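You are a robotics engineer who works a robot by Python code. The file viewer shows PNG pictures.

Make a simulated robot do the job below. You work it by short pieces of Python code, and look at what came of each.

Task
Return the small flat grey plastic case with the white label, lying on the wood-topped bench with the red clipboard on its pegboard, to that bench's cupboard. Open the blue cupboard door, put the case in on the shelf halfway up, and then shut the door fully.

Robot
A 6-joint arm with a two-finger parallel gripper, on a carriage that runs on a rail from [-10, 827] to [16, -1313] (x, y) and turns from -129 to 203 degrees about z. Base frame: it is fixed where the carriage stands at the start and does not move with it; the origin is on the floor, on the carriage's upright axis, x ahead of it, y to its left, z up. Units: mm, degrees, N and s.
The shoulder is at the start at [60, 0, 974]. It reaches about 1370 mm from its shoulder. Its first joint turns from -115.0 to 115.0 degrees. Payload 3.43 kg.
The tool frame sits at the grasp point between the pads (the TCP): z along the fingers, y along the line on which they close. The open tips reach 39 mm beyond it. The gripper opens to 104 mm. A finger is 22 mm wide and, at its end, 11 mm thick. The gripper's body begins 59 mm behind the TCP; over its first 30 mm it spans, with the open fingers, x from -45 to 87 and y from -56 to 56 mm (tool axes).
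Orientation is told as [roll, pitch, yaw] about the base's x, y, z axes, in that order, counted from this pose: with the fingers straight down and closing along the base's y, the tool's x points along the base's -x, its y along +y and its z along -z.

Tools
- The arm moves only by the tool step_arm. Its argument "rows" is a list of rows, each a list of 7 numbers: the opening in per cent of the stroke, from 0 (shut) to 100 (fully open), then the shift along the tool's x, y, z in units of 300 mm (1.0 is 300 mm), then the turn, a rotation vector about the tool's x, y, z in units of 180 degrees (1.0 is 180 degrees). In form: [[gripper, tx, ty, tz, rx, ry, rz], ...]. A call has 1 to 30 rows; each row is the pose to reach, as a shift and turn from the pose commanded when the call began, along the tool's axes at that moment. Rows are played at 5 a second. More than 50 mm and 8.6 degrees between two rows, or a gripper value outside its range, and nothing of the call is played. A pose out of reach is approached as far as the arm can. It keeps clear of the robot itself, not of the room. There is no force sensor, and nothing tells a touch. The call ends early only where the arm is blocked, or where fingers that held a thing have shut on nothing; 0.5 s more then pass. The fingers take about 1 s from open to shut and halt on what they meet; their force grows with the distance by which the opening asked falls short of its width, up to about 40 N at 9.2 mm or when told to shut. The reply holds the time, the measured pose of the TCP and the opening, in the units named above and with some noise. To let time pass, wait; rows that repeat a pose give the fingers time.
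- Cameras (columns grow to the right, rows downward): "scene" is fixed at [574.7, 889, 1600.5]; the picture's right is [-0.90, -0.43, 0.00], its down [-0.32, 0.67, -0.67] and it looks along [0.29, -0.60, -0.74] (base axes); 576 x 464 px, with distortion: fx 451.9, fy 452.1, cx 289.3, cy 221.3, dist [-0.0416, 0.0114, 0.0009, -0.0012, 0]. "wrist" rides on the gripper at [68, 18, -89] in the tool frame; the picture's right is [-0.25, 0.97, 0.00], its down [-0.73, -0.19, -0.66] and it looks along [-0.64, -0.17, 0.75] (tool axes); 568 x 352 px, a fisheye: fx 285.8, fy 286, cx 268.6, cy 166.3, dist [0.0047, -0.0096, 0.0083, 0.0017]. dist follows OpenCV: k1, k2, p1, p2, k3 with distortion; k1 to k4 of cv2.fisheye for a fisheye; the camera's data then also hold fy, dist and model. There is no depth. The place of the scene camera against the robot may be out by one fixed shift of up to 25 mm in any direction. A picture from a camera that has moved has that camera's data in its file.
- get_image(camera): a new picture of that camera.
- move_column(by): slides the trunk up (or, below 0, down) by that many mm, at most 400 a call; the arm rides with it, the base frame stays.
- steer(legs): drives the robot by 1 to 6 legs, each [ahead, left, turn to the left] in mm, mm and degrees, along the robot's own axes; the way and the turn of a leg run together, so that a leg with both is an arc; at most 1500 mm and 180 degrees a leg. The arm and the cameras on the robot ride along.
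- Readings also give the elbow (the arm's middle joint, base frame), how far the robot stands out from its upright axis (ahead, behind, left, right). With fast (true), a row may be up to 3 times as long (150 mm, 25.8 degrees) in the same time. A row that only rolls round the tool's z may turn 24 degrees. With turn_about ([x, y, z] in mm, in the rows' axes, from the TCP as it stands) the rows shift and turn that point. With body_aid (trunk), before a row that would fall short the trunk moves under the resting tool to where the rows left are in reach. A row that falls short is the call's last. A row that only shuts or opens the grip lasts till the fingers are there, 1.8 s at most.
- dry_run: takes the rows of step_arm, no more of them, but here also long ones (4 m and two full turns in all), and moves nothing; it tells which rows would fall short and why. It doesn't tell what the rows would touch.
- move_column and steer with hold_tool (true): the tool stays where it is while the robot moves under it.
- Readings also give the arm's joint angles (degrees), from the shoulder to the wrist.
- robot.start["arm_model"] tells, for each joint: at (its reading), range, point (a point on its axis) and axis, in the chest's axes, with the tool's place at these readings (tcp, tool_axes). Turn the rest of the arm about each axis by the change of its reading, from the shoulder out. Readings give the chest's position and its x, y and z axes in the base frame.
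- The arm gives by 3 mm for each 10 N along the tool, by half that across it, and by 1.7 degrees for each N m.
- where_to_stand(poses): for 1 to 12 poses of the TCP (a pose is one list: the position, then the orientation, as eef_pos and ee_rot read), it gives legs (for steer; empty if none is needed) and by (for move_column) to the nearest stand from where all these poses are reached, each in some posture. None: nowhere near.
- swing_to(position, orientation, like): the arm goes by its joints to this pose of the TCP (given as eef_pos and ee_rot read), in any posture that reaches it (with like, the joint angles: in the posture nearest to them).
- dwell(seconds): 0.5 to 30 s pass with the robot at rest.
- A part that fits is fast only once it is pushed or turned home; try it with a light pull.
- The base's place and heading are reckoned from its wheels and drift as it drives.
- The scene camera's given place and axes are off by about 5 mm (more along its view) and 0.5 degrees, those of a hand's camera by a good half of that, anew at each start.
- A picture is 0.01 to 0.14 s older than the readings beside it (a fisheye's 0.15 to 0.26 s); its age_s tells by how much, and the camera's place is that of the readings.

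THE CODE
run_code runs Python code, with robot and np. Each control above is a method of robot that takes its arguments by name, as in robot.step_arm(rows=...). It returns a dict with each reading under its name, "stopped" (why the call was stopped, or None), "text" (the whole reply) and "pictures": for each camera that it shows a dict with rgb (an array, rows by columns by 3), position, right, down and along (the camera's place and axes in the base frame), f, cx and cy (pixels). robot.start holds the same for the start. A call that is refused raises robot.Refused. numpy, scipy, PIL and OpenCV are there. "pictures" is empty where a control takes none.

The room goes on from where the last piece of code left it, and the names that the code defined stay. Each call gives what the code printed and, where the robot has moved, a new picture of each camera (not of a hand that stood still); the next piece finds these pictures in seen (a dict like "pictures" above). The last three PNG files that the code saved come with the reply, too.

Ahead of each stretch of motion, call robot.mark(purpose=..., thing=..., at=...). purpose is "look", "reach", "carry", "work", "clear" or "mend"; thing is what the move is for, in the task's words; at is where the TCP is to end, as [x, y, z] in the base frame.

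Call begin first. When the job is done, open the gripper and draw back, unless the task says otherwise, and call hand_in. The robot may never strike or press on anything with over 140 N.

Request:
begin()

```text
The code runs in /workdir/runs/start0.
t: 0.0
eef_pos: [811.6, -25.0, 1158.7]
ee_rot: [0.0, 0.0, 0.0]
opening: 104.0
joint angles: [1.9, 25.4, 0.0, 96.9, 0.0, 57.7, -1.9]
elbow: [396.9, -10.9, 1578.8]
trunk travel left (down, up): [-589.0, 401.0]
robot x, y, heading: [-1.7, -0.5, -0.2]
stands out: [868.0, 300.0, 1059.0, 1544.0]
chest position: [-0.4, 0.4, 974.3]
chest axes: [[1.0, 0.0, 0.0], [0.0, 1.0, 0.0], [0.0, 0.0, 1.0]]
at 0 s; pictures: scene, wrist
```

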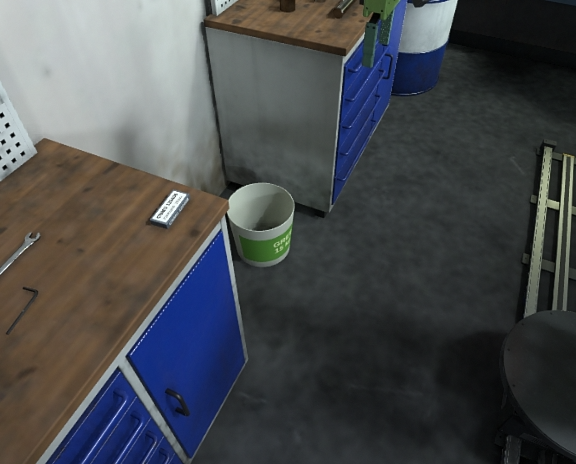

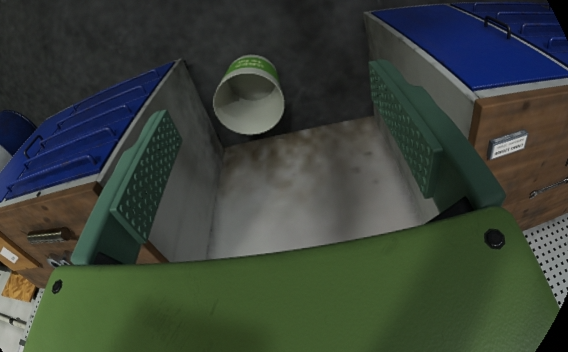

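```python
import cv2, json
from PIL import Image
s=robot.start
for k,v in s.items():
    if k=='pictures':
        for c,p in v.items():
            print(c,{kk:(vv if kk!='rgb' else vv.shape) for kk,vv in p.items()})
    else: print(k,v)
def save(img,name,scale=2,crop=None):
    if crop is not None:
        x0,y0,x1,y1=crop; img=img[y0:y1,x0:x1]
    Image.fromarray(cv2.resize(img,None,fx=scale,fy=scale,interpolation=cv2.INTER_CUBIC)).save(name)
save(s['pictures']['scene']['rgb'],'s0.png',2.5)
save(s['pictures']['wrist']['rgb'],'w0.png',2.5)
print([m for m in dir(robot) if not m.startswith('_')])
```

```text
stopped None
text t: 0.0
eef_pos: [811.6, -25.0, 1158.7]
ee_rot: [0.0, 0.0, 0.0]
opening: 104.0
joint angles: [1.9, 25.4, 0.0, 96.9, 0.0, 57.7, -1.9]
elbow: [396.9, -10.9, 1578.8]
trunk travel left (down, up): [-589.0, 401.0]
robot x, y, heading: [-1.7, -0.5, -0.2]
stands out: [868.0, 300.0, 1059.0, 1544.0]
chest position: [-0.4, 0.4, 974.3]
chest axes: [[1.0, 0.0, 0.0], [0.0, 1.0, 0.0], [0.0, 0.0, 1.0]]
t 0.0
eef_pos [811.6, -25.0, 1158.7]
ee_rot [0.0, 0.0, 0.0]
opening 104.0
joint angles [1.9, 25.4, 0.0, 96.9, 0.0, 57.7, -1.9]
elbow [396.9, -10.9, 1578.8]
trunk travel left (down, up) [-589.0, 401.0]
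robot x, y, heading [-1.7, -0.5, -0.2]
stands out [868.0, 300.0, 1059.0, 1544.0]
chest position [-0.4, 0.4, 974.3]
chest axes [[1.0, 0.0, 0.0], [0.0, 1.0, 0.0], [0.0, 0.0, 1.0]]
scene {'position': array([ 574.7,  889. , 1600.5]), 'right': array([-0.9016, -0.4325,  0.    ]), 'down': array([-0.3207,  0.6687, -0.6708]), 'along': array([ 0.2901, -0.6048, -0.7416]), 'f': 451.9, 'cx': 289.3, 'cy': 221.3, 'fy': 452.1, 'dist': array([-0.0416,  0.0114,  0.0009, -0.0012,  0.    ]), 'model': 'radial', 'age_s': 0.132, 'rgb': (464, 576, 3)}
wrist {'position': array([ 743. ,   -9.6, 1245.7]), 'right': array([2.530e-01, 9.675e-01, 3.000e-04]), 'down': array([ 0.731 , -0.1913,  0.6551]), 'along': array([ 0.6338, -0.1656, -0.7556]), 'f': 285.8, 'cx': 268.6, 'cy': 166.3, 'fy': 286.0, 'dist': array([ 0.0047, -0.0096,  0.0083,  0.0017]), 'model': 'fisheye', 'age_s': 0.213, 'rgb': (352, 568, 3)}
arm_model {'at': [1.95, 25.36, 0.0, 96.91, 0.0, 57.74, -1.95], 'range': [[-112.0, 112.0], [-18.0, 155.0], [0.0, 0.0], [2.0, 147.0], [-164.0, 164.0], [-115.0, 115.0], [-172.0, 172.0]], 'point': [[60.0, 0.0, -100.0], [60.0, 0.0, 0.0], [148.6, -3.0, 187.1], [397.2, -11.5, 603.7], [546.4, -16.6, 564.3], [810.7, -25.6, 397.3], [810.7, -25.6, 327.3]], 'axis': [[0.0, 0.0, -1.0], [0.034, 0.9994, 0.0], [0.0, 0.0, 0.0], [0.034, 0.9994, 0.0], [0.8451, -0.0288, -0.5338], [0.034, 0.9994, 0.0], [0.0, 0.0, -1.0]], 'slides': [False, False, False, False, False, False, False], 'tcp': [810.7, -25.6, 182.8], 'tool_axes': [[-1.0, 0.0, 0.0], [0.0, 1.0, 0.0], [0.0, 0.0, -1.0]]}
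['Refused', 'start']
at 0 s; pictures: s0.png, w0.png
```

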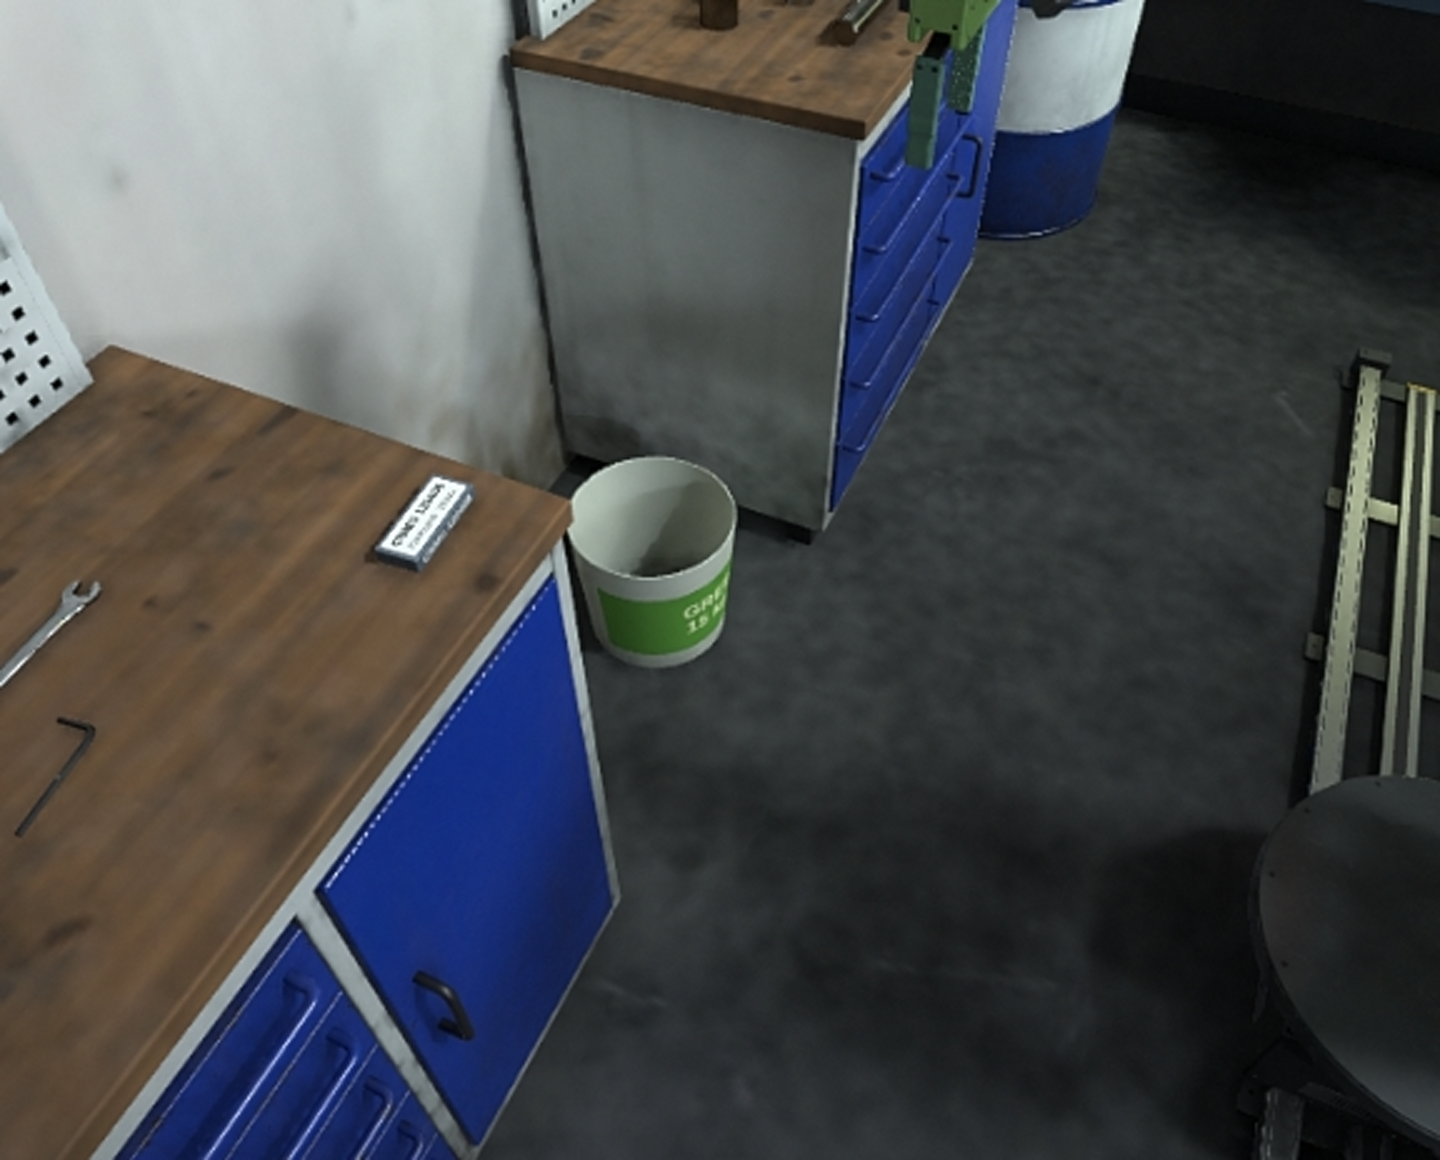

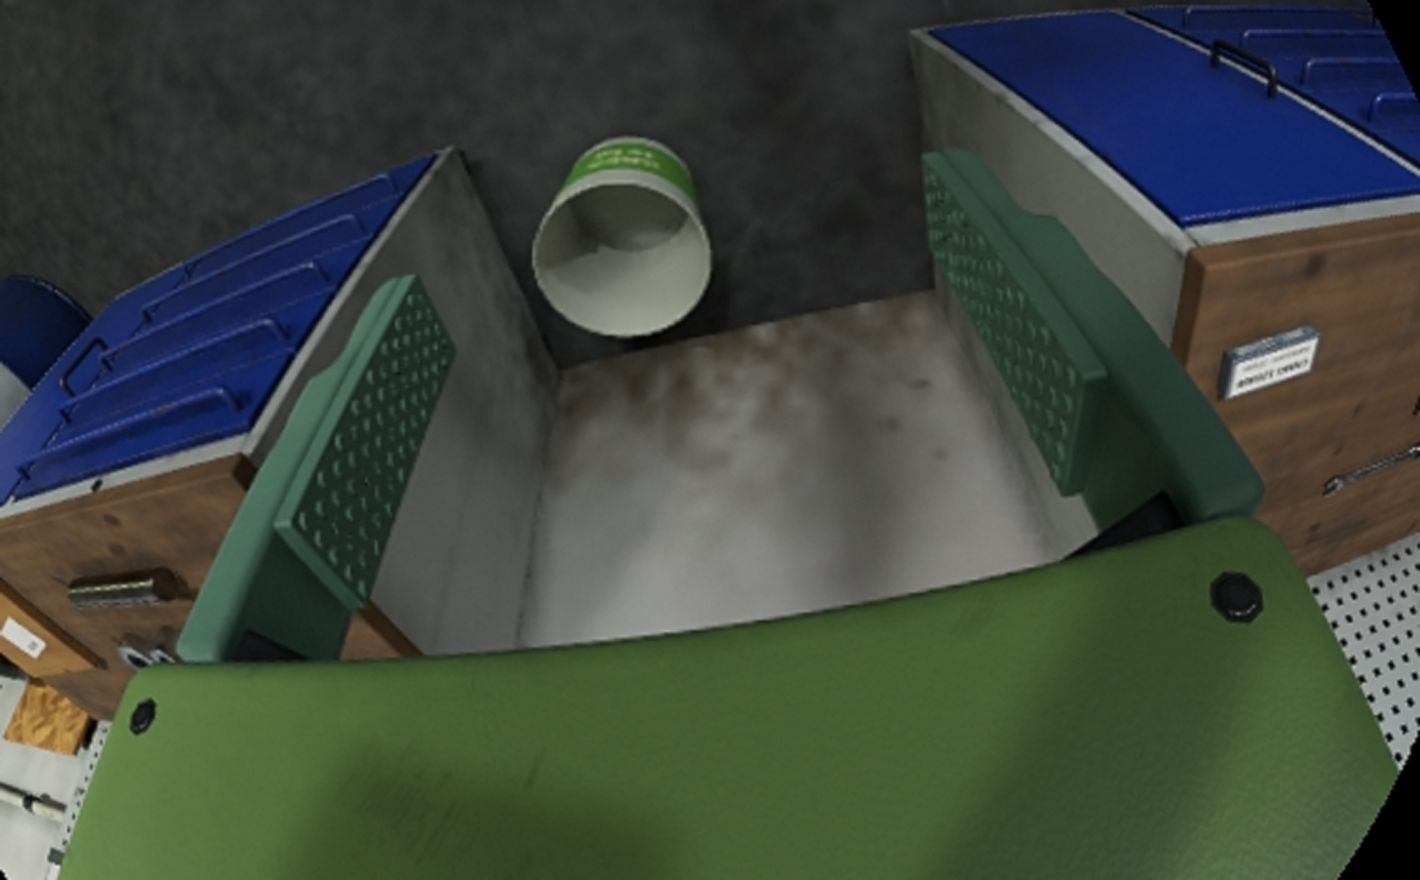

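```python
from scipy.spatial.transform import Rotation as Rot
def K(p): return np.array([[p['f'],0,p['cx']],[0,p.get('fy',p['f']),p['cy']],[0,0,1.]])
def ray(p,uv):
    uv=np.array(uv,float).reshape(1,1,2)
    if p['model']=='fisheye':
        xd=(uv[0,0]-[p['cx'],p['cy']])/[p['f'],p['fy']]
        td=np.linalg.norm(xd); k=p['dist']; t=td
        for i in range(30):
            g=t*(1+k[0]*t**2+k[1]*t**4+k[2]*t**6+k[3]*t**8)-td
            dg=1+3*k[0]*t**2+5*k[1]*t**4+7*k[2]*t**6+9*k[3]*t**8
            t-=g/dg
        d=np.array([*(xd/max(td,1e-9)*np.sin(t)),np.cos(t)])
    else:
        x=cv2.undistortPoints(uv,K(p),np.array(p['dist']))[0,0]; d=np.array([x[0],x[1],1.])
    d=d[0]*np.array(p['right'])+d[1]*np.array(p['down'])+d[2]*np.array(p['along'])
    return np.array(p['position'],float),d/np.linalg.norm(d)
def proj(p,X):
    X=np.atleast_2d(np.array(X,float))-p['position']
    c=np.stack([X@p['right'],X@p['down'],X@p['along']],1)
    if p['model']=='fisheye':
        r=np.hypot(c[:,0],c[:,1]); t=np.arctan2(r,c[:,2]);k=p['dist']
        td=t*(1+k[0]*t**2+k[1]*t**4+k[2]*t**6+k[3]*t**8)
        return np.stack([c[:,0]/r*td*p['f']+p['cx'],c[:,1]/r*td*p['fy']+p['cy']],1)
    return cv2.projectPoints(c,np.zeros(3),np.zeros(3),K(p),np.array(p['dist']))[0][:,0]
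def tri(*obs):
    A=np.zeros((3,3));b=np.zeros(3);rs=[]
    for p,uv in obs:
        o,d=ray(p,uv);M=np.eye(3)-np.outer(d,d);A+=M;b+=M@o;rs.append((o,M))
    X=np.linalg.solve(A,b)
    return X.round(1),[round(float(np.linalg.norm(M@(X-o))),1) for o,M in rs]
def onpl(p,uv,ax,val):
    o,d=ray(p,uv); return (o+d*(val-o[ax])/d[ax]).round(1)
def zoom(p,name,crop,scale=8,step=10,pts=None,gamma=1.0):
    img=p['rgb'] if isinstance(p,dict) else p
    x0,y0,x1,y1=crop
    im=img[y0:y1,x0:x1]
    if gamma!=1: im=(255*(im/255.)**gamma).astype(np.uint8)
    im=cv2.resize(im,None,fx=scale,fy=scale,interpolation=cv2.INTER_CUBIC).copy()
    for x in range(-(-x0//step)*step,x1,step):
        X=int((x-x0+.5)*scale); cv2.line(im,(X,0),(X,8),(255,255,0),1); cv2.putText(im,str(x),(X-12,20),0,0.4,(255,255,0),1)
        for y in range(-(-y0//step)*step,y1,step):
            cv2.circle(im,(X,int((y-y0+.5)*scale)),1,(255,255,0),-1)
    for y in range(-(-y0//step)*step,y1,step):
        Y=int((y-y0+.5)*scale); cv2.line(im,(0,Y),(8,Y),(255,255,0),1); cv2.putText(im,str(y),(10,Y+4),0,0.4,(255,255,0),1)
    if pts is not None:
        for u,v in pts: cv2.circle(im,(int((u-x0+.5)*scale),int((v-y0+.5)*scale)),3,(255,0,0),-1)
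    Image.fromarray(im).save(name)
def avg(cam,n=6):
    ps=[robot.get_image(camera=cam)['pictures'][cam] for i in range(n)]
    p=dict(ps[-1]); p['rgb']=np.mean([q['rgb'].astype(float) for q in ps],0).round().astype(np.uint8)
    for k in ['position','right','down','along']: p[k]=np.mean([q[k] for q in ps],0)
    return p
S0=avg('scene');W0=avg('wrist')
print(W0['position'],W0['along'])
zoom(S0,'a.png',(135,175,255,275),9)
zoom(S0,'b.png',(105,335,260,464),7,gamma=.7)
zoom(W0,'c.png',(355,0,568,175),6,gamma=.8)
```

```text
[ 743.    -9.6 1245.7] [ 0.6338 -0.1656 -0.7556]
at 0 s; pictures: a.png, b.png, c.png
```

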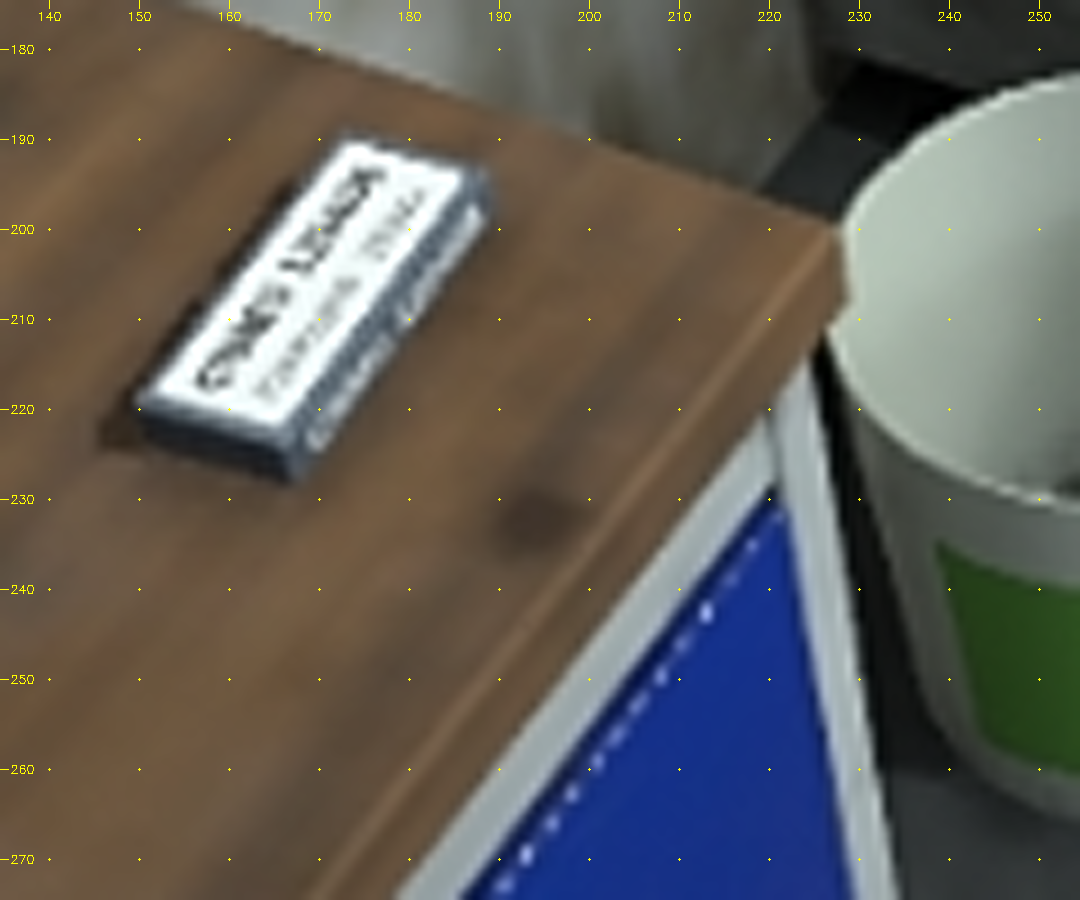

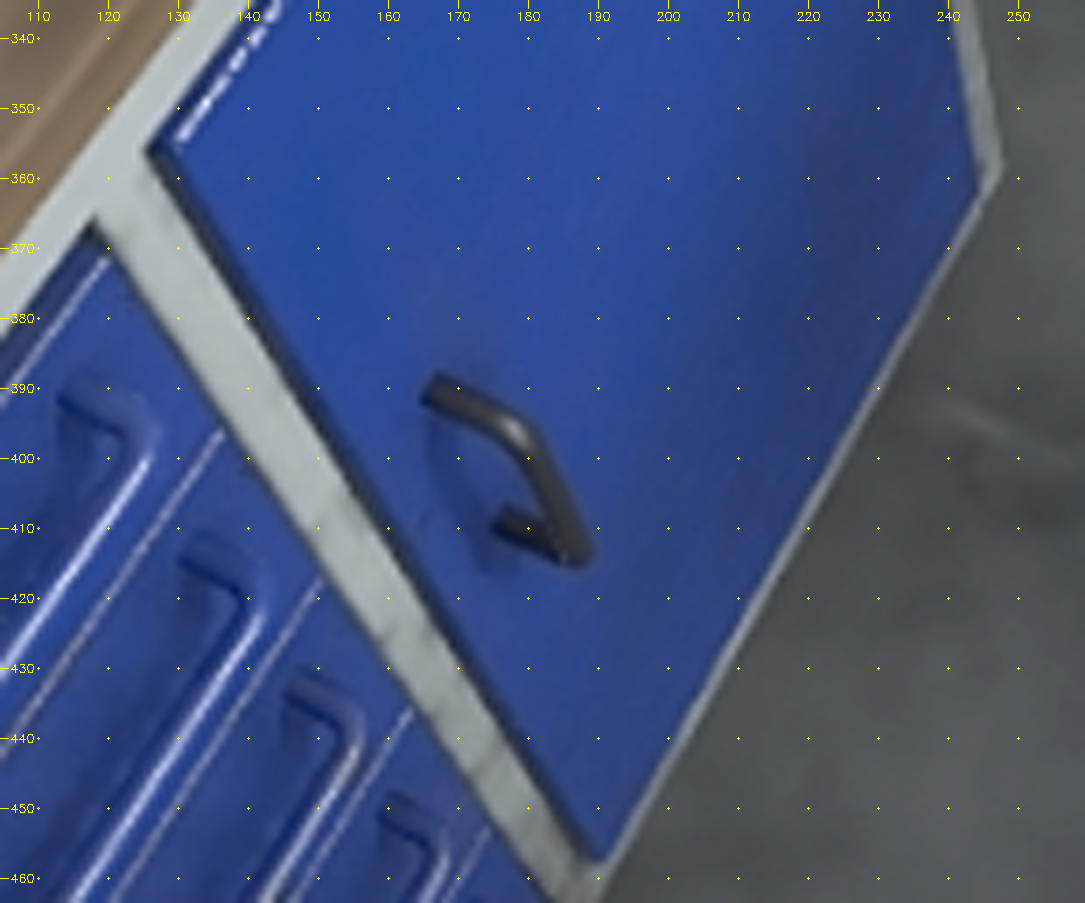

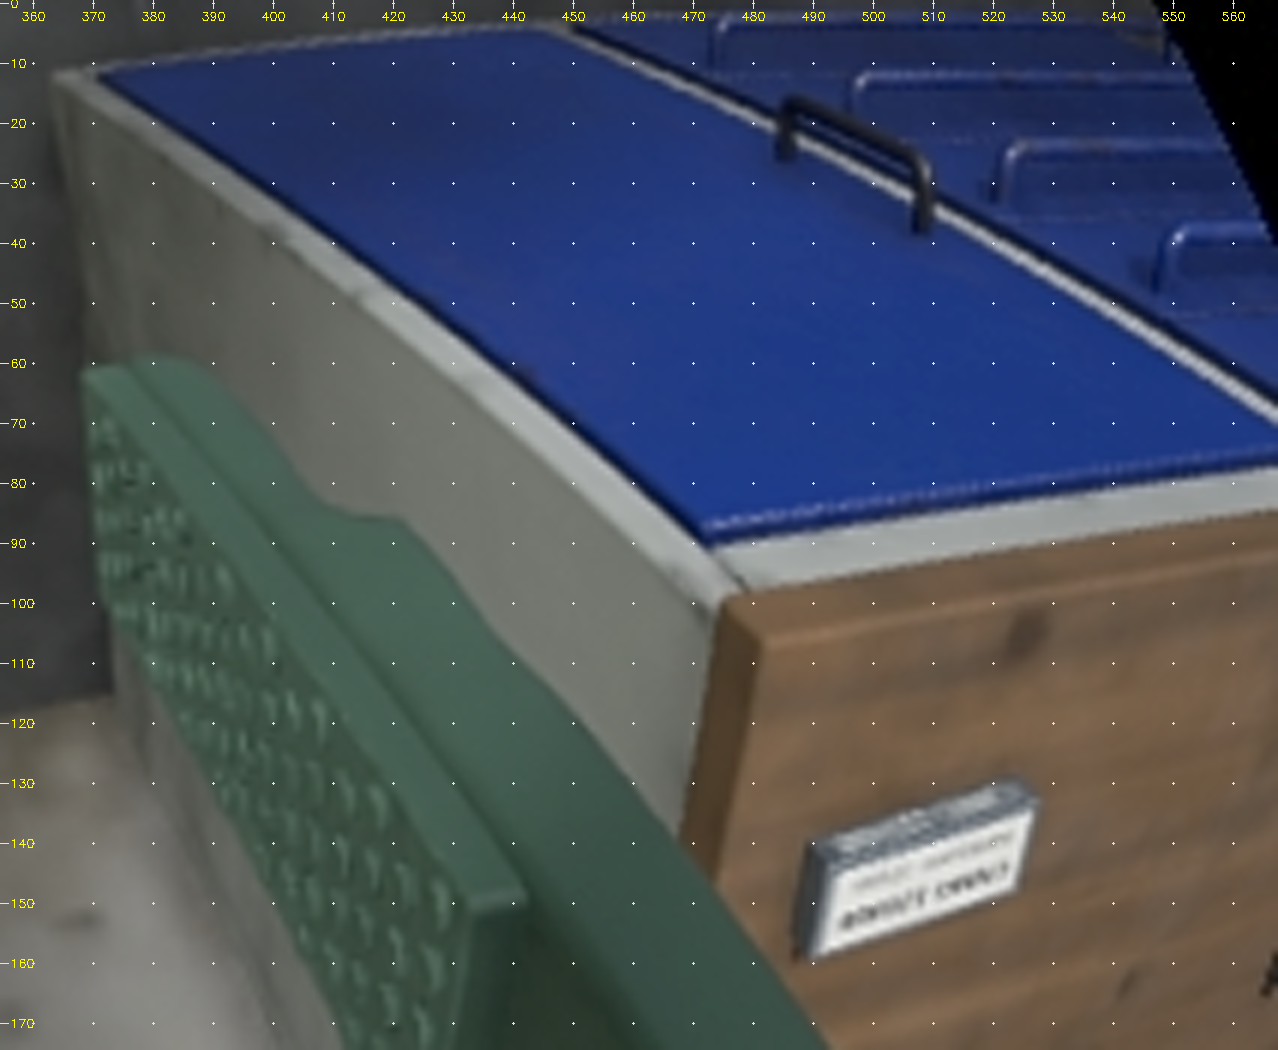

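```python
pairs={
'top corner':((227,200),(481.5,106)),
'knot':((194.5,232.5),(525,105)),
'door top hinge':((221.7,230.5),(472,88)),
'door bot hinge':((244.5,361),(370.5,12)),
'door bot free':((190,457.5),(445,4.5)),
'h top base':((166.5,390),(508,37.5)),
'h top corner':((178.5,396.5),(508,26)),
'h bot base':((176,409),(485.5,25.5)),
'h bot corner':((187,414),(486.5,16.5)),
'case -y +x':((172.5,189.3),(489,160)),
'case -y -x':((188.5,193.5),(492,144)),
'case +y -x':((166.5,223),(527.5,132.5)),
'case +y +x':((149.3,218.7),(524.5,148)),
}
for k,(a,b) in pairs.items(): print(k,*tri((S0,a),(W0,b)))
print(onpl(S0,(330,540/2.5),2,0))
```

```text
top corner [1010.5  303.4  879.3] [0.5, 0.5]
knot [1021.2  418.3  883.2] [0.3, 0.3]
door top hinge [1016.9  333.4  803.8] [0.6, 0.6]
door bot hinge [1012.6  335.3  117.5] [0.1, 0.1]
door bot free [1006.7  679.3  126.2] [0.4, 0.4]
h top base [1006.9  644.5  568.4] [0.1, 0.1]
h top corner [973.2 644.1 564.6] [1.4, 1.4]
h bot base [1006.3  645.9  449.8] [0.2, 0.2]
h bot corner [973.5 645.  454. ] [0.3, 0.3]
case -y +x [1129.3  340.9  897. ] [0.6, 0.6]
case -y -x [1088.7  336.8  896.7] [0.1, 0.1]
case +y -x [1078.   432.5  899.3] [0.2, 0.2]
case +y +x [1118.   438.6  900.3] [0.2, 0.2]
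[1038.5 -532.4   -0. ]
at 0 s; pictures: none, as the robot has not moved
```

```python
from scipy.optimize import least_squares
from scipy.spatial.transform import Slerp
AM=robot.start['arm_model']
R0=np.diag([-1.,1,-1])
def Rof(rpy): return Rot.from_euler('xyz',rpy,degrees=True).as_matrix()@R0
def rpyof(R): return Rot.from_matrix(R@R0.T).as_euler('xyz',degrees=True)
PT=np.array(AM['point']);AX=np.array(AM['axis']);AT=np.array(AM['at']);RG=np.array(AM['range'])
def fk(q,chest):
    R=np.eye(3);t=np.zeros(3);pts=[]
    for i in range(7):
        pts.append(R@PT[i]+t+chest)
        if i==2: continue
        Ri=Rot.from_rotvec(AX[i]/np.linalg.norm(AX[i])*np.radians(q[i]-AT[i])).as_matrix()
        t=t+R@(PT[i]-Ri@PT[i]);R=R@Ri
    return R@np.array(AM['tcp'])+t+chest,R@np.array(AM['tool_axes']).T,np.array(pts)
IDX=[0,1,3,4,5,6]
def ik(p,R,q0,chest):
    def f(x):
        q=np.zeros(7);q[IDX]=x
        pp,RR,_=fk(q,chest)
        return np.r_[pp-p,300*Rot.from_matrix(RR@R.T).as_rotvec()]
    r=least_squares(f,np.array(q0,float)[IDX],method='lm')
    q=np.zeros(7);q[IDX]=r.x
    return q,np.linalg.norm(r.fun)
def Rz(a): return Rot.from_euler('z',a,degrees=True).as_matrix()
np.set_printoptions(suppress=True,precision=1,linewidth=160)
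H=np.array([1012,337,0.]);hb=np.array([973,645,509.])
for cy in [350,480]:
    ch=np.array([-5,cy,974.]);print('stand',cy)
    q=np.array([-10,85,0,80,0,-50,0.])
    for a in [0,30,60,88]:
        R=Rof([0,-65,1+a]);p=H+Rz(a)@(hb-H)-15*R[:,2]
        q,e=ik(p,R,q,ch);print(' door',a,q,round(e,1),fk(q,ch)[2][[3,5]].ravel())
    for nm,p,o in [('case',[1105,370,918],[0,-45,96]),('over',[950,450,1020],[0,-45,55]),('front',[880,520,850],[0,-45,15]),('low',[900,520,560],[0,-45,0]),('in',[1110,520,500],[0,-45,0]),('round',[570,340,520],[0,-60,50])]:
        q,e=ik(np.array(p,float),Rof(o),q,ch);print(' ',nm,q,round(e,1),fk(q,ch)[2][[3,5]].ravel())
```

```text
stand 350
 door 0 [-22.3  78.9   0.   96.7  22.1 -60.9  -1.8] 0.0 [ 689.7  610.5 1061.1  765.   641.4  606. ]
 door 30 [-12.1  78.9   0.  117.  -17.3 -80.1  -5.2] 0.0 [ 725.7  494.3 1061.1  645.9  477.1  606. ]
 door 60 [  7.5  79.5   0.  120.3 -61.6 -73.4 -19.2] 0.0 [ 736.1  260.8 1054.6  624.9  275.3  606. ]
 door 88 [  21.1   78.3    0.   106.8 -107.8  -63.4   -5.3] 0.0 [ 694.   102.9 1068.3  699.2  100.8  606. ]
  case [   7.    64.2    0.    52.3 -135.6  -80.1   62.3] 0.0 [ 691.5  271.9 1233.  1120.9  219.2 1069.7]
  over [   1.7   38.7    0.    99.6 -107.1  -38.2   64.2] 0.0 [ 522.1  336.  1483.8  863.   325.8 1171.7]
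  front [-10.9  44.8   0.  119.1  -6.  -29.    2.3] 0.0 [ 564.8  448.3 1430.9  733.5  480.7 1001.7]
  low [-13.8  69.6   0.  109.8  13.9 -44.4  -0.2] 0.0 [ 698.8  507.9 1171.2  748.3  520.   711.7]
  in [-10.7  79.7   0.   75.9  21.  -21.4 -12.1] 0.0 [ 730.4  477.1 1051.6  958.3  520.   651.7]
  round [ 21.   83.6   0.  137.4 -56.6 -78.9 -39.2] 0.0 [ 699.8  101.9 1004.7  450.6  197.7  627.2]
stand 480
 door 0 [-12.8  78.5   0.  102.   11.8 -65.4   0.1] 0.0 [ 723.3  631.9 1066.4  765.   641.4  606. ]
 door 30 [  0.3  79.2   0.  118.5 -28.5 -80.4  -9.2] 0.0 [ 741.4  476.7 1058.4  645.9  477.1  606. ]
 door 60 [ 19.7  78.9   0.  116.9 -74.1 -68.5 -16.8] 0.0 [ 700.7  248.2 1061.3  624.9  275.3  606. ]
 door 88 [  30.5   78.7    0.    99.4 -120.2  -66.     1.8] 0.0 [ 645.9  132.2 1064.2  699.2  100.8  606. ]
  case [  13.7   67.1    0.    45.  -138.2  -87.4   60.8] 0.0 [ 689.9  324.7 1199.9 1120.9  219.2 1069.7]
  over [  10.8   39.5    0.    97.5 -112.7  -44.4   62.8] 0.0 [ 521.6  391.  1476.6  863.   325.8 1171.7]
  front [ -0.1  44.4   0.  120.8 -20.8 -30.9   7.4] 0.0 [ 570.9  480.6 1434.5  733.5  480.7 1001.7]
  low [ -3.3  69.4   0.  112.3   3.2 -46.8   0.1] 0.0 [ 716.3  518.2 1172.9  748.3  520.   711.7]
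  in [ -2.5  79.1   0.   78.6   4.7 -22.7  -2.5] 0.0 [ 740.6  510.4 1059.5  958.3  520.   651.7]
  round [ 35.5  80.4   0.  131.3 -69.6 -67.1 -34.6] 0.0 [ 615.2   80.4 1043.1  450.6  197.7  627.3]
at 0 s; pictures: none, as the robot has not moved
```

```python
robot.mark(purpose="reach",thing="blue cupboard door handle",at=[960,645,515])
r=robot.steer(legs=[[-5,400,0]])
print(r['text'])
```

```text
t: 2.8
eef_pos: [805.2, 389.0, 1157.3]
ee_rot: [0.0, 0.1, 0.6]
opening: 104.0
joint angles: [2.0, 25.4, 0.0, 96.9, 0.0, 57.7, -1.9]
elbow: [392.7, 399.2, 1579.3]
trunk travel left (down, up): [-589.0, 401.0]
robot x, y, heading: [-2.2, 409.1, 0.6]
stands out: [868.0, 300.0, 651.0, 1949.0]
chest position: [-6.0, 406.5, 973.5]
chest axes: [[0.9999, 0.0103, 0.0], [-0.0103, 0.9999, 0.0], [0.0, 0.0, 1.0]]
at 3 s; pictures: scene, wrist
```

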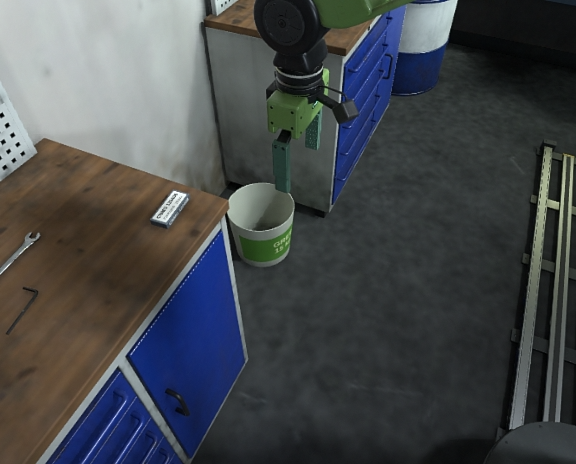

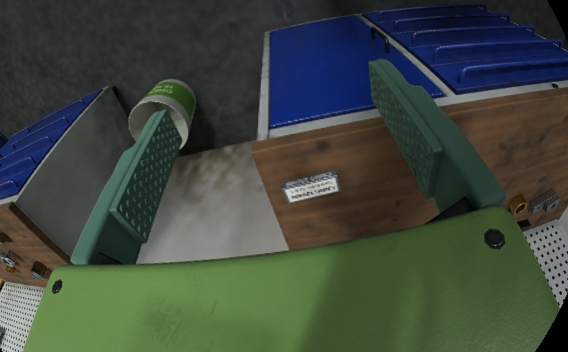

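```python
S1=avg('scene');W1=avg('wrist')
rs=[robot.get_image(camera='wrist') for i in range(3)]
for x in rs: print({k:v for k,v in x.items() if k not in('pictures',)}, x['pictures']['wrist']['position'])
zoom(S1,'a.png',(245,50,375,205),7,gamma=.8)
zoom(W1,'b.png',(245,110,385,215),8,gamma=.8)
zoom(W1,'c.png',(250,0,460,145),6,gamma=.6)
```

```text
{'stopped': None, 'text': 'taken', 'taken': ''} [ 737.8  405.4 1244.9]
{'stopped': None, 'text': 'taken', 'taken': ''} [ 737.8  405.4 1244.9]
{'stopped': None, 'text': 'taken', 'taken': ''} [ 737.8  405.4 1244.9]
at 3 s; pictures: a.png, b.png, c.png
```

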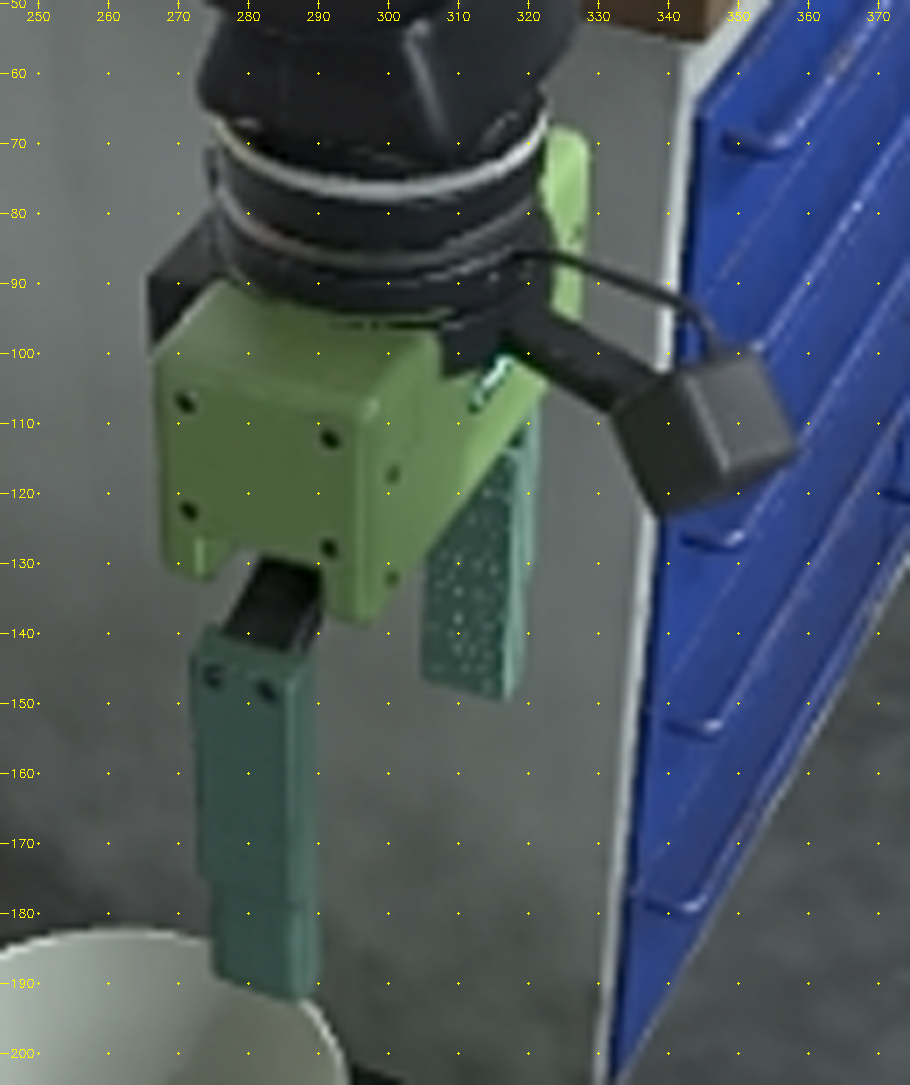

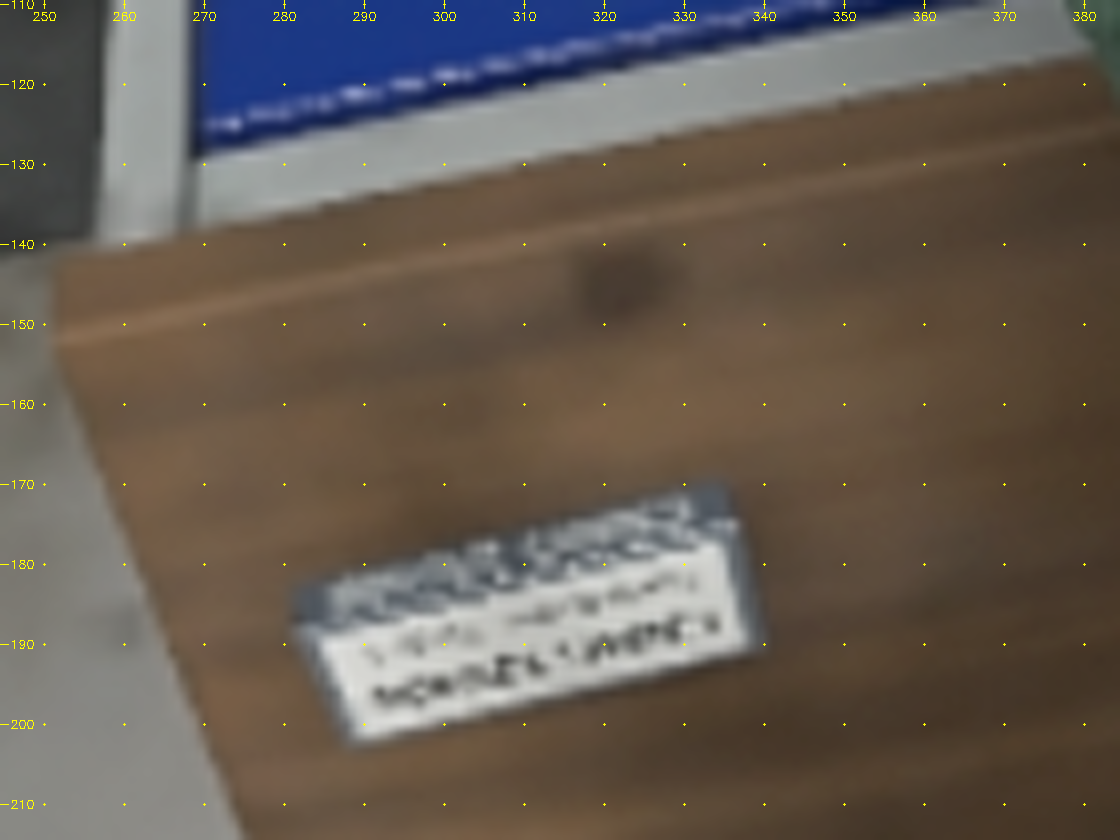

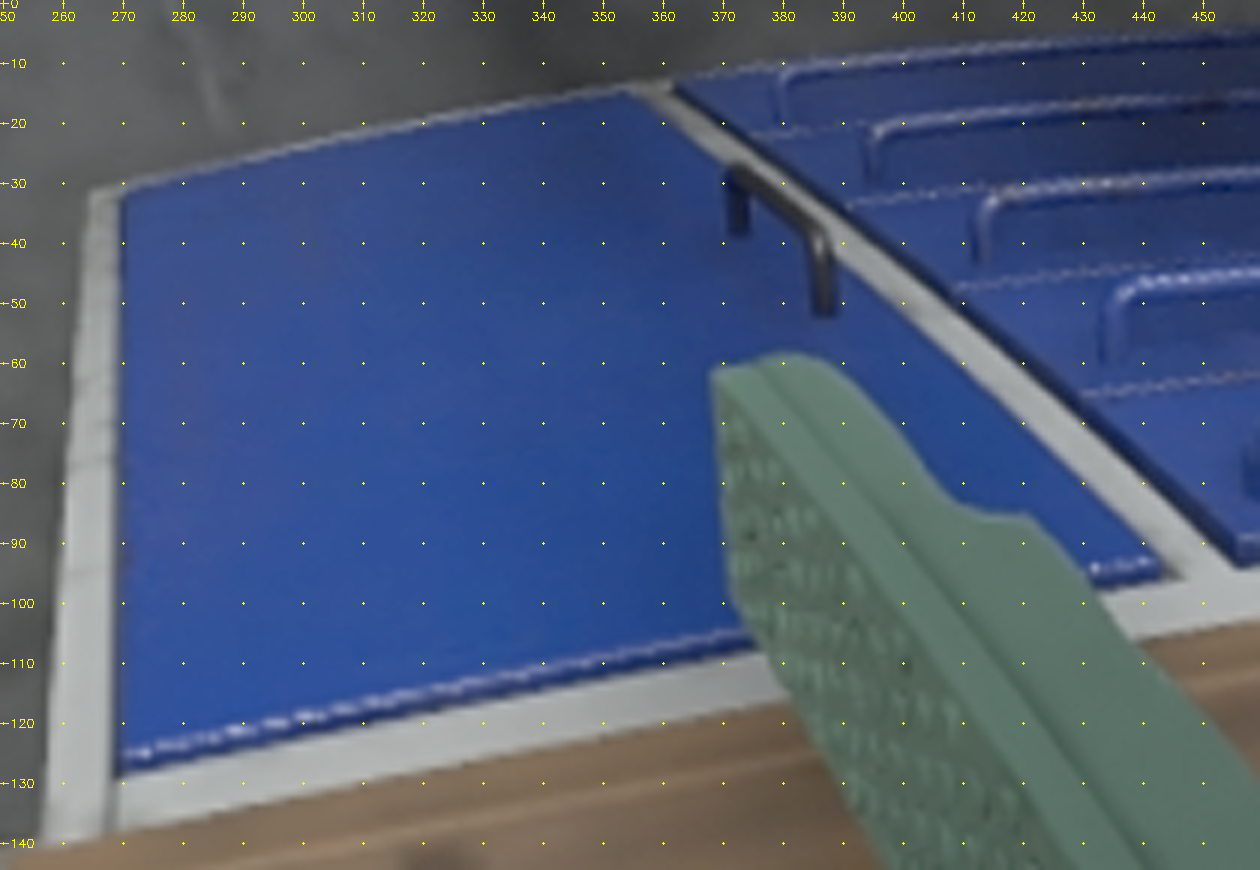

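```python
w1={'top corner':(251.5,152.5),'knot':(322.3,145),'door top hinge':(269.3,126),'door bot hinge':(270,32),'door bot free':(354.5,15),
'h top base':(386.7,51),'h top corner':(386,39.5),'h bot base':(372.7,38),'h bot corner':(372,28),
'case -y +x':(287.5,203),'case -y -x':(282,188.3),'case +y -x':(337.5,175),'case +y +x':(340.5,190.5)}
for k in w1: print(k,'| W0W1',*tri((W0,pairs[k][1]),(W1,w1[k])),'| S W1',*tri((S0,pairs[k][0]),(W1,w1[k])))
print('door top free',tri((S0,(129,356)),(W1,(442,93))))
p=np.array(r['eef_pos']);R=Rof(r['ee_rot'])
for t in [(11,-52,39),(-11,-52,39),(11,63,39),(-11,63,39),(68,18,-89)]: print(t,proj(S1,p+R@t),proj(W1,p+R@t) if t[2]>0 else '')
CH=np.array(r['chest position']);HD=0.6
def IK(p,R,q0):
    q,e=ik(Rz(-HD)@(np.array(p,float)-CH),Rz(-HD)@R,q0,np.zeros(3));return q,e
def FK(q):
    p,R,pts=fk(q,np.zeros(3));return Rz(HD)@p+CH,Rz(HD)@R,pts@Rz(HD).T+CH
q0=np.array(r['joint angles']);print(FK(q0)[0])
Rh=Rof([0,-65,1]);pre=hb-105*Rh[:,2];print(pre)
q1,e=IK(pre,Rh,[-15,78,0,100,15,-60,0]);print(q1,e)
for t in np.linspace(0,1,11):
    p,R,pts=FK(q0+(q1-q0)*t);print(p,rpyof(R),p+39*R[:,2])
```

```text
top corner | W0W1 [1013.   306.6  875.5] [0.3, 0.3] | S W1 [1006.2  309.2  886.2] [0.6, 0.6]
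knot | W0W1 [1023.8  422.5  879.4] [0.5, 0.5] | S W1 [1017.   422.   888.1] [0.6, 0.6]
door top hinge | W0W1 [1018.6  335.8  800.4] [1.0, 1.0] | S W1 [1013.1  337.   808.3] [0.5, 0.5]
door bot hinge | W0W1 [1016.9  339.6  103.8] [0.8, 0.8] | S W1 [1009.3  341.1  132.7] [1.3, 1.3]
door bot free | W0W1 [1008.1  681.5  122.9] [0.2, 0.2] | S W1 [1006.1  679.8  129.3] [0.7, 0.7]
h top base | W0W1 [1007.4  646.6  566.1] [0.3, 0.3] | S W1 [1005.7  645.   570.5] [0.4, 0.4]
h top corner | W0W1 [975.5 648.7 560. ] [2.1, 2.1] | S W1 [973.4 645.3 570.1] [0.7, 0.7]
h bot base | W0W1 [1006.8  647.5  447.7] [0.0, 0.0] | S W1 [1005.6  646.3  451.8] [0.1, 0.1]
h bot corner | W0W1 [974.7 647.5 451.2] [0.1, 0.1] | S W1 [972.6 645.7 456.9] [0.5, 0.5]
case -y +x | W0W1 [1130.5  342.4  894.8] [1.4, 1.4] | S W1 [1127.1  342.6  897.4] [1.1, 1.1]
case -y -x | W0W1 [1091.7  340.4  892.5] [0.9, 0.9] | S W1 [1083.6  341.5  901.2] [1.4, 1.4]
case +y -x | W0W1 [1083.   439.8  893.1] [0.5, 0.5] | S W1 [1071.2  438.2  906.6] [1.5, 1.5]
case +y +x | W0W1 [1120.   441.8  897. ] [1.3, 1.3] | S W1 [1114.6  440.9  902. ] [1.4, 1.4]
door top free (array([1012. ,  677.3,  801.9]), [0.3, 0.3])
(11, -52, 39) [[313.5 151.8]] [[169.1 111.4]]
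(-11, -52, 39) [[301.4 148.3]] [[185.7 143.5]]
(11, 63, 39) [[283.9 195.6]] [[390.2  61. ]]
(-11, 63, 39) [[270.9 191.3]] [[391.7  99.6]]
(68, 18, -89) [[335.9 118.4]] 
[ 805.3  388.7 1155.8]
[877.9 643.3 553.4]
[-19.7  75.1   0.  111.6  18.4 -71.3   2.3] 3.753743864288265e-13
[ 805.3  388.7 1155.8] [-0.  -0.   0.5] [ 805.3  388.7 1116.8]
[ 854.8  422.7 1080.7] [ 1.3 -6.5  0.9] [ 859.1  423.7 1041.9]
[ 894.8  457.6 1007.1] [  2.4 -12.9   0.8] [903.4 459.3 969.1]
[925.1 491.7 935.8] [  3.4 -19.3   0.2] [937.9 494.1 899.1]
[945.7 524.  867.4] [  4.2 -25.6  -0.6] [962.5 526.6 832.3]
[956.7 553.2 802.6] [  4.8 -31.9  -1.6] [977.3 555.9 769.6]
[958.3 578.9 741.9] [  5.1 -38.3  -2.5] [982.5 581.3 711.4]
[950.7 600.6 686. ] [  5.  -44.8  -3.1] [978.2 602.5 658.5]
[934.5 618.4 635.7] [  4.4 -51.4  -3.1] [965.  619.7 611.4]
[910.  632.5 591.3] [  2.9 -58.1  -2. ] [943.2 633.3 570.8]
[877.9 643.3 553.4] [ -0. -65.   1.] [913.2 644.  536.9]
at 3 s; pictures: none, as the robot has not moved
```

```python
hb=np.array([974,647,508.])
pre=hb-180*Rh[:,2]
q1,e=IK(pre,Rh,q1);print(pre,q1)
mx=max((FK(q0+(q1-q0)*t)[0]+FK(q0+(q1-q0)*t)[1]@[-11,0,39])[0] for t in np.linspace(0,1,21));print('max tip x',mx)
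assert mx<965
robot.mark(purpose="reach",thing="blue cupboard door handle",at=[958,647,515])
r=robot.swing_to(position=pre.tolist(),orientation=[0,-65,1],like=q1.tolist())
print(r['text'])
CMD=[pre.copy(),Rh.copy(),100.]
```

```text
[810.9 644.2 584.1] [-22.   72.9   0.  120.8  19.9 -77.8   5.1]
max tip x 950.8265343941817
Traceback (most recent call last):
  File "code8", line 8, in <module>
    r=robot.swing_to(position=pre.tolist(),orientation=[0,-65,1],like=q1.tolist())
Refused: it found no way there; nothing moved
at 3 s; pictures: scene, wrist
```

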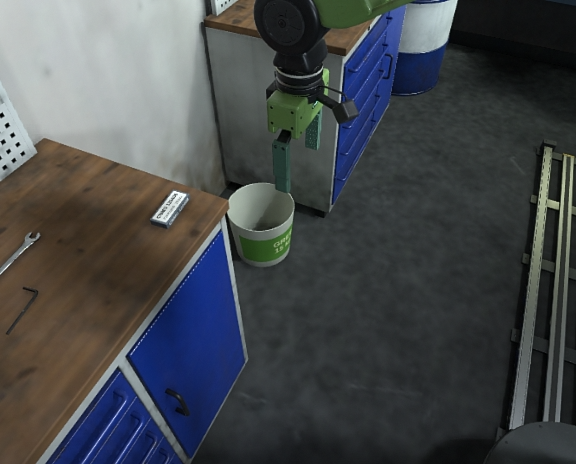

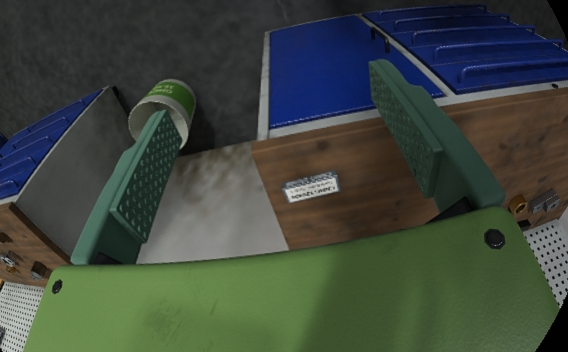

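```python
CMD=[np.array([805.3,388.9,1156.8]),Rof([0,0,0.6]),100.]
def mkrows(path,base=None):
    p0,Rb=(base or CMD)[:2]
    return [[float(g),*((Rb.T@(np.array(p)-p0))/300).tolist(),*(Rot.from_matrix(Rb.T@R).as_rotvec()/np.pi).tolist()] for p,R,g in path]
def steps(path):
    pp=[CMD]+list(path)
    return max(np.linalg.norm(a[0]-b[0]) for a,b in zip(pp,pp[1:])),max(np.degrees(Rot.from_matrix(a[1].T@b[1]).magnitude()) for a,b in zip(pp,pp[1:]))
def sample(fn,dmax=42,amax=7,ease=True):
    # fn(s)->(p,R,g), s in 0..1; even pace with soft start and stop
    ss=np.linspace(0,1,301);P=[fn(s) for s in ss]
    c=np.r_[0,np.cumsum([max(np.linalg.norm(a[0]-b[0])/dmax,np.degrees(Rot.from_matrix(a[1].T@b[1]).magnitude())/amax,1e-9) for a,b in zip(P,P[1:])])]
    n=1
    while True:
        w=np.array([min(1,(i+1)/2.5,(n-i)/2.5) for i in range(n)]) if ease else np.ones(n)
        if w.sum()>=c[-1]: break
        n+=1
    return [fn(s) for s in np.interp(np.cumsum(w)/w.sum()*c[-1],c,ss)]
def joints(path,q,show=True):
    out=[]
    for p,R,g in path:
        q,e=IK(p,R,q);out.append(q)
        if show: print(p,rpyof(R),round(g),q,'ERR' if e>1 else '')
    return out
pa=CMD[0].copy()
def f(s):
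    # straight line for the TCP, wrist joints run evenly
    p=pa+(pre-pa)*s; q=q0+(q1-q0)*s
    def g(x):
        qq=q.copy();qq[[0,1,3]]=x;return FK(qq)[0]-p
    q[[0,1,3]]=least_squares(g,q[[0,1,3]]).x
    return p,FK(q)[1],100-45*s
path=sample(f);print(len(path),steps(path));joints(path,q0)
print(robot.dry_run(rows=mkrows(path))['text'])
```

```text
17 (np.float64(40.71814128120229), np.float64(5.641488464498644))
[ 805.4  395.5 1141.9] [ 0.4 -1.7  0.4] 99 [ 1.6 25.5  0.  98.7  0.5 54.2 -1.7] 
[ 805.7  408.8 1112.2] [ 1.1 -4.7  0.1] 96 [  0.8  26.    0.  102.2   1.6  47.1  -1.4] 
[ 806.1  425.4 1075. ] [ 2.  -8.5 -0.5] 94 [ -0.3  26.9   0.  106.3   2.8  38.3  -0.9] 
[ 806.5  441.9 1037.8] [  2.7 -12.1  -1.2] 91 [ -1.5  28.2   0.  110.1   4.1  29.5  -0.4] 
[ 806.8  458.5 1000.6] [  3.4 -15.7  -1.9] 88 [ -2.8  29.9   0.  113.5   5.4  20.7   0. ] 
[807.2 475.1 963.4] [  3.9 -19.2  -2.7] 85 [ -4.2  32.    0.  116.6   6.7  11.9   0.5] 
[807.6 491.7 926.2] [  4.2 -22.7  -3.4] 82 [ -5.7  34.5   0.  119.3   8.    3.1   0.9] 
[807.9 508.2 889. ] [  4.4 -26.3  -4. ] 79 [ -7.3  37.4   0.  121.5   9.3  -5.7   1.4] 
[808.3 524.8 851.8] [  4.4 -30.   -4.4] 76 [ -9.   40.7   0.  123.4  10.6 -14.5   1.8] 
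[808.6 541.4 814.7] [  4.2 -33.8  -4.5] 73 [-10.8  44.3   0.  124.8  11.9 -23.3   2.3] 
[809.  558.  777.5] [  3.9 -37.8  -4.4] 70 [-12.6  48.2   0.  125.7  13.2 -32.1   2.7] 
[809.4 574.5 740.3] [  3.4 -42.2  -4. ] 67 [-14.5  52.4   0.  126.1  14.5 -40.9   3.2] 
[809.7 591.1 703.1] [  2.7 -46.8  -3.3] 64 [-16.4  56.9   0.  126.   15.8 -49.7   3.6] 
[810.1 607.7 665.9] [  2.  -51.9  -2.3] 61 [-18.2  61.6   0.  125.2  17.1 -58.5   4.1] 
[810.5 624.3 628.7] [  1.1 -57.5  -0.9] 59 [-20.   66.6   0.  123.7  18.4 -67.3   4.6] 
[810.7 637.5 598.9] [  0.4 -62.4   0.3] 56 [-21.3  70.7   0.  122.   19.4 -74.3   4.9] 
[810.9 644.2 584.1] [ -0. -65.   1.] 55 [-22.   72.9   0.  120.8  19.9 -77.8   5.1] 
would fall short: row 17 (row 17: the arm would meet the robot's body; short by 19.0 mm and 3.0 degrees; no clear posture reaches the last pose from here; it does with the tool turned by [0.0, 15.0, 0.0] degrees about the base axes; with body_aid the robot looks for a place from which the rows are in reach)
at 3 s; pictures: scene, wrist
```

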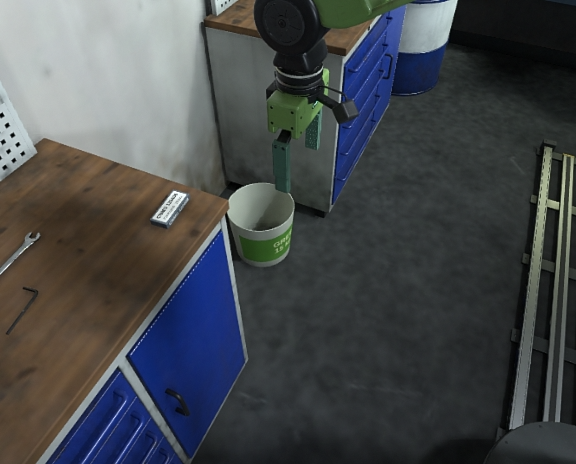

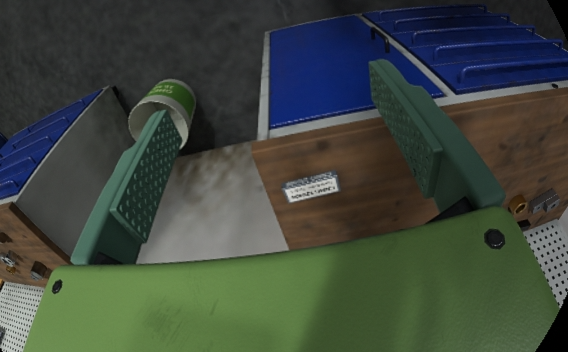

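```python
base=path[:12:2]
def tq(q):
    p,R,_=FK(np.array(q,float));return robot.dry_run(rows=mkrows(base+[(p,R,55)]))['text'][:130]
for q in [[-22,73,0,120,20,-50,5],[-22,80,0,110,20,-50,5],[-22,60,0,120,20,-78,5],[-22,60,0,110,20,-90,5],[-20,79,0,100,18,-63,0],[-22,80,0,130,20,-50,5]]:
    print(q,FK(np.array(q,float))[0],tq(q))
H=np.array([1015,340,0.])
for pit in [-65,-55,-50,-45]:
    R=Rof([0,pit,1]);pp=[(hb-130*R[:,2],R,55)]
    for a in range(0,91,10):
        R=Rof([0,pit,1+a]);pp.append((H+Rz(a)@(hb-H)-15*R[:,2],R,10))
    print(pit,robot.dry_run(rows=mkrows(base+pp))['text'])
```

```text
[-22, 73, 0, 120, 20, -50, 5] [753.8 637.5 503.2] would fall short: row 7 (row 7: the arm would meet the robot's body; short by 30.0 mm and 0.0 degrees; no clear posture reaches th
[-22, 80, 0, 110, 20, -50, 5] [797.1 655.6 424. ] would fall short: row 7 (row 7: the arm would meet the robot's body; short by 34.0 mm and 0.0 degrees; no clear posture reaches th
[-22, 60, 0, 120, 20, -78, 5] [879.5 673.  773.8] would fall short: row 7 (row 7: the arm would meet the robot's body; short by 15.0 mm and 4.0 degrees; no clear posture reaches th
[-22, 60, 0, 110, 20, -90, 5] [954.5 702.5 868.5] would fall short: row 7 (row 7: the arm would meet the robot's body; short by 32.0 mm and 9.0 degrees; no clear posture reaches th
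[-20, 79, 0, 100, 18, -63, 0] [939.8 676.9 506.4] every row is in reach
[-22, 80, 0, 130, 20, -50, 5] [595.  571.4 429.5] would fall short: row 7 (row 7: the arm would meet the robot's body; short by 26.0 mm and 1.0 degrees; no clear posture reaches th
-65 would fall short: row 16, 17 (row 16: the arm would meet the robot's body; short by 27.0 mm and 5.0 degrees; no clear posture reaches the last pose from here; it does with the tool turned by [-30.0, -1.0, 0.0] degrees about the base axes; with body_aid the robot looks for a place from which the rows are in reach)
-55 would fall short: row 16, 17 (row 16: the arm would meet the robot's body; short by 5.0 mm and 1.0 degrees; no clear posture reaches the last pose from here; it does with the tool turned by [-30.0, -1.0, 0.0] degrees about the base axes; with body_aid the robot looks for a place from which the rows are in reach)
-50 would fall short: row 17 (row 17: the arm would meet the robot's body; short by 45.0 mm and 8.0 degrees; no clear posture reaches the last pose from here; it does with the tool turned by [-15.0, 0.0, 0.0] degrees about the base axes; with body_aid the robot looks for a place from which the rows are in reach)
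-45 would fall short: row 17 (row 17: the arm would meet the robot's body; short by 28.0 mm and 5.0 degrees; no clear posture reaches the last pose from here; it does with the tool turned by [-15.0, 0.0, 0.0] degrees about the base axes; with body_aid the robot looks for a place from which the rows are in reach)
at 3 s; pictures: scene, wrist
```

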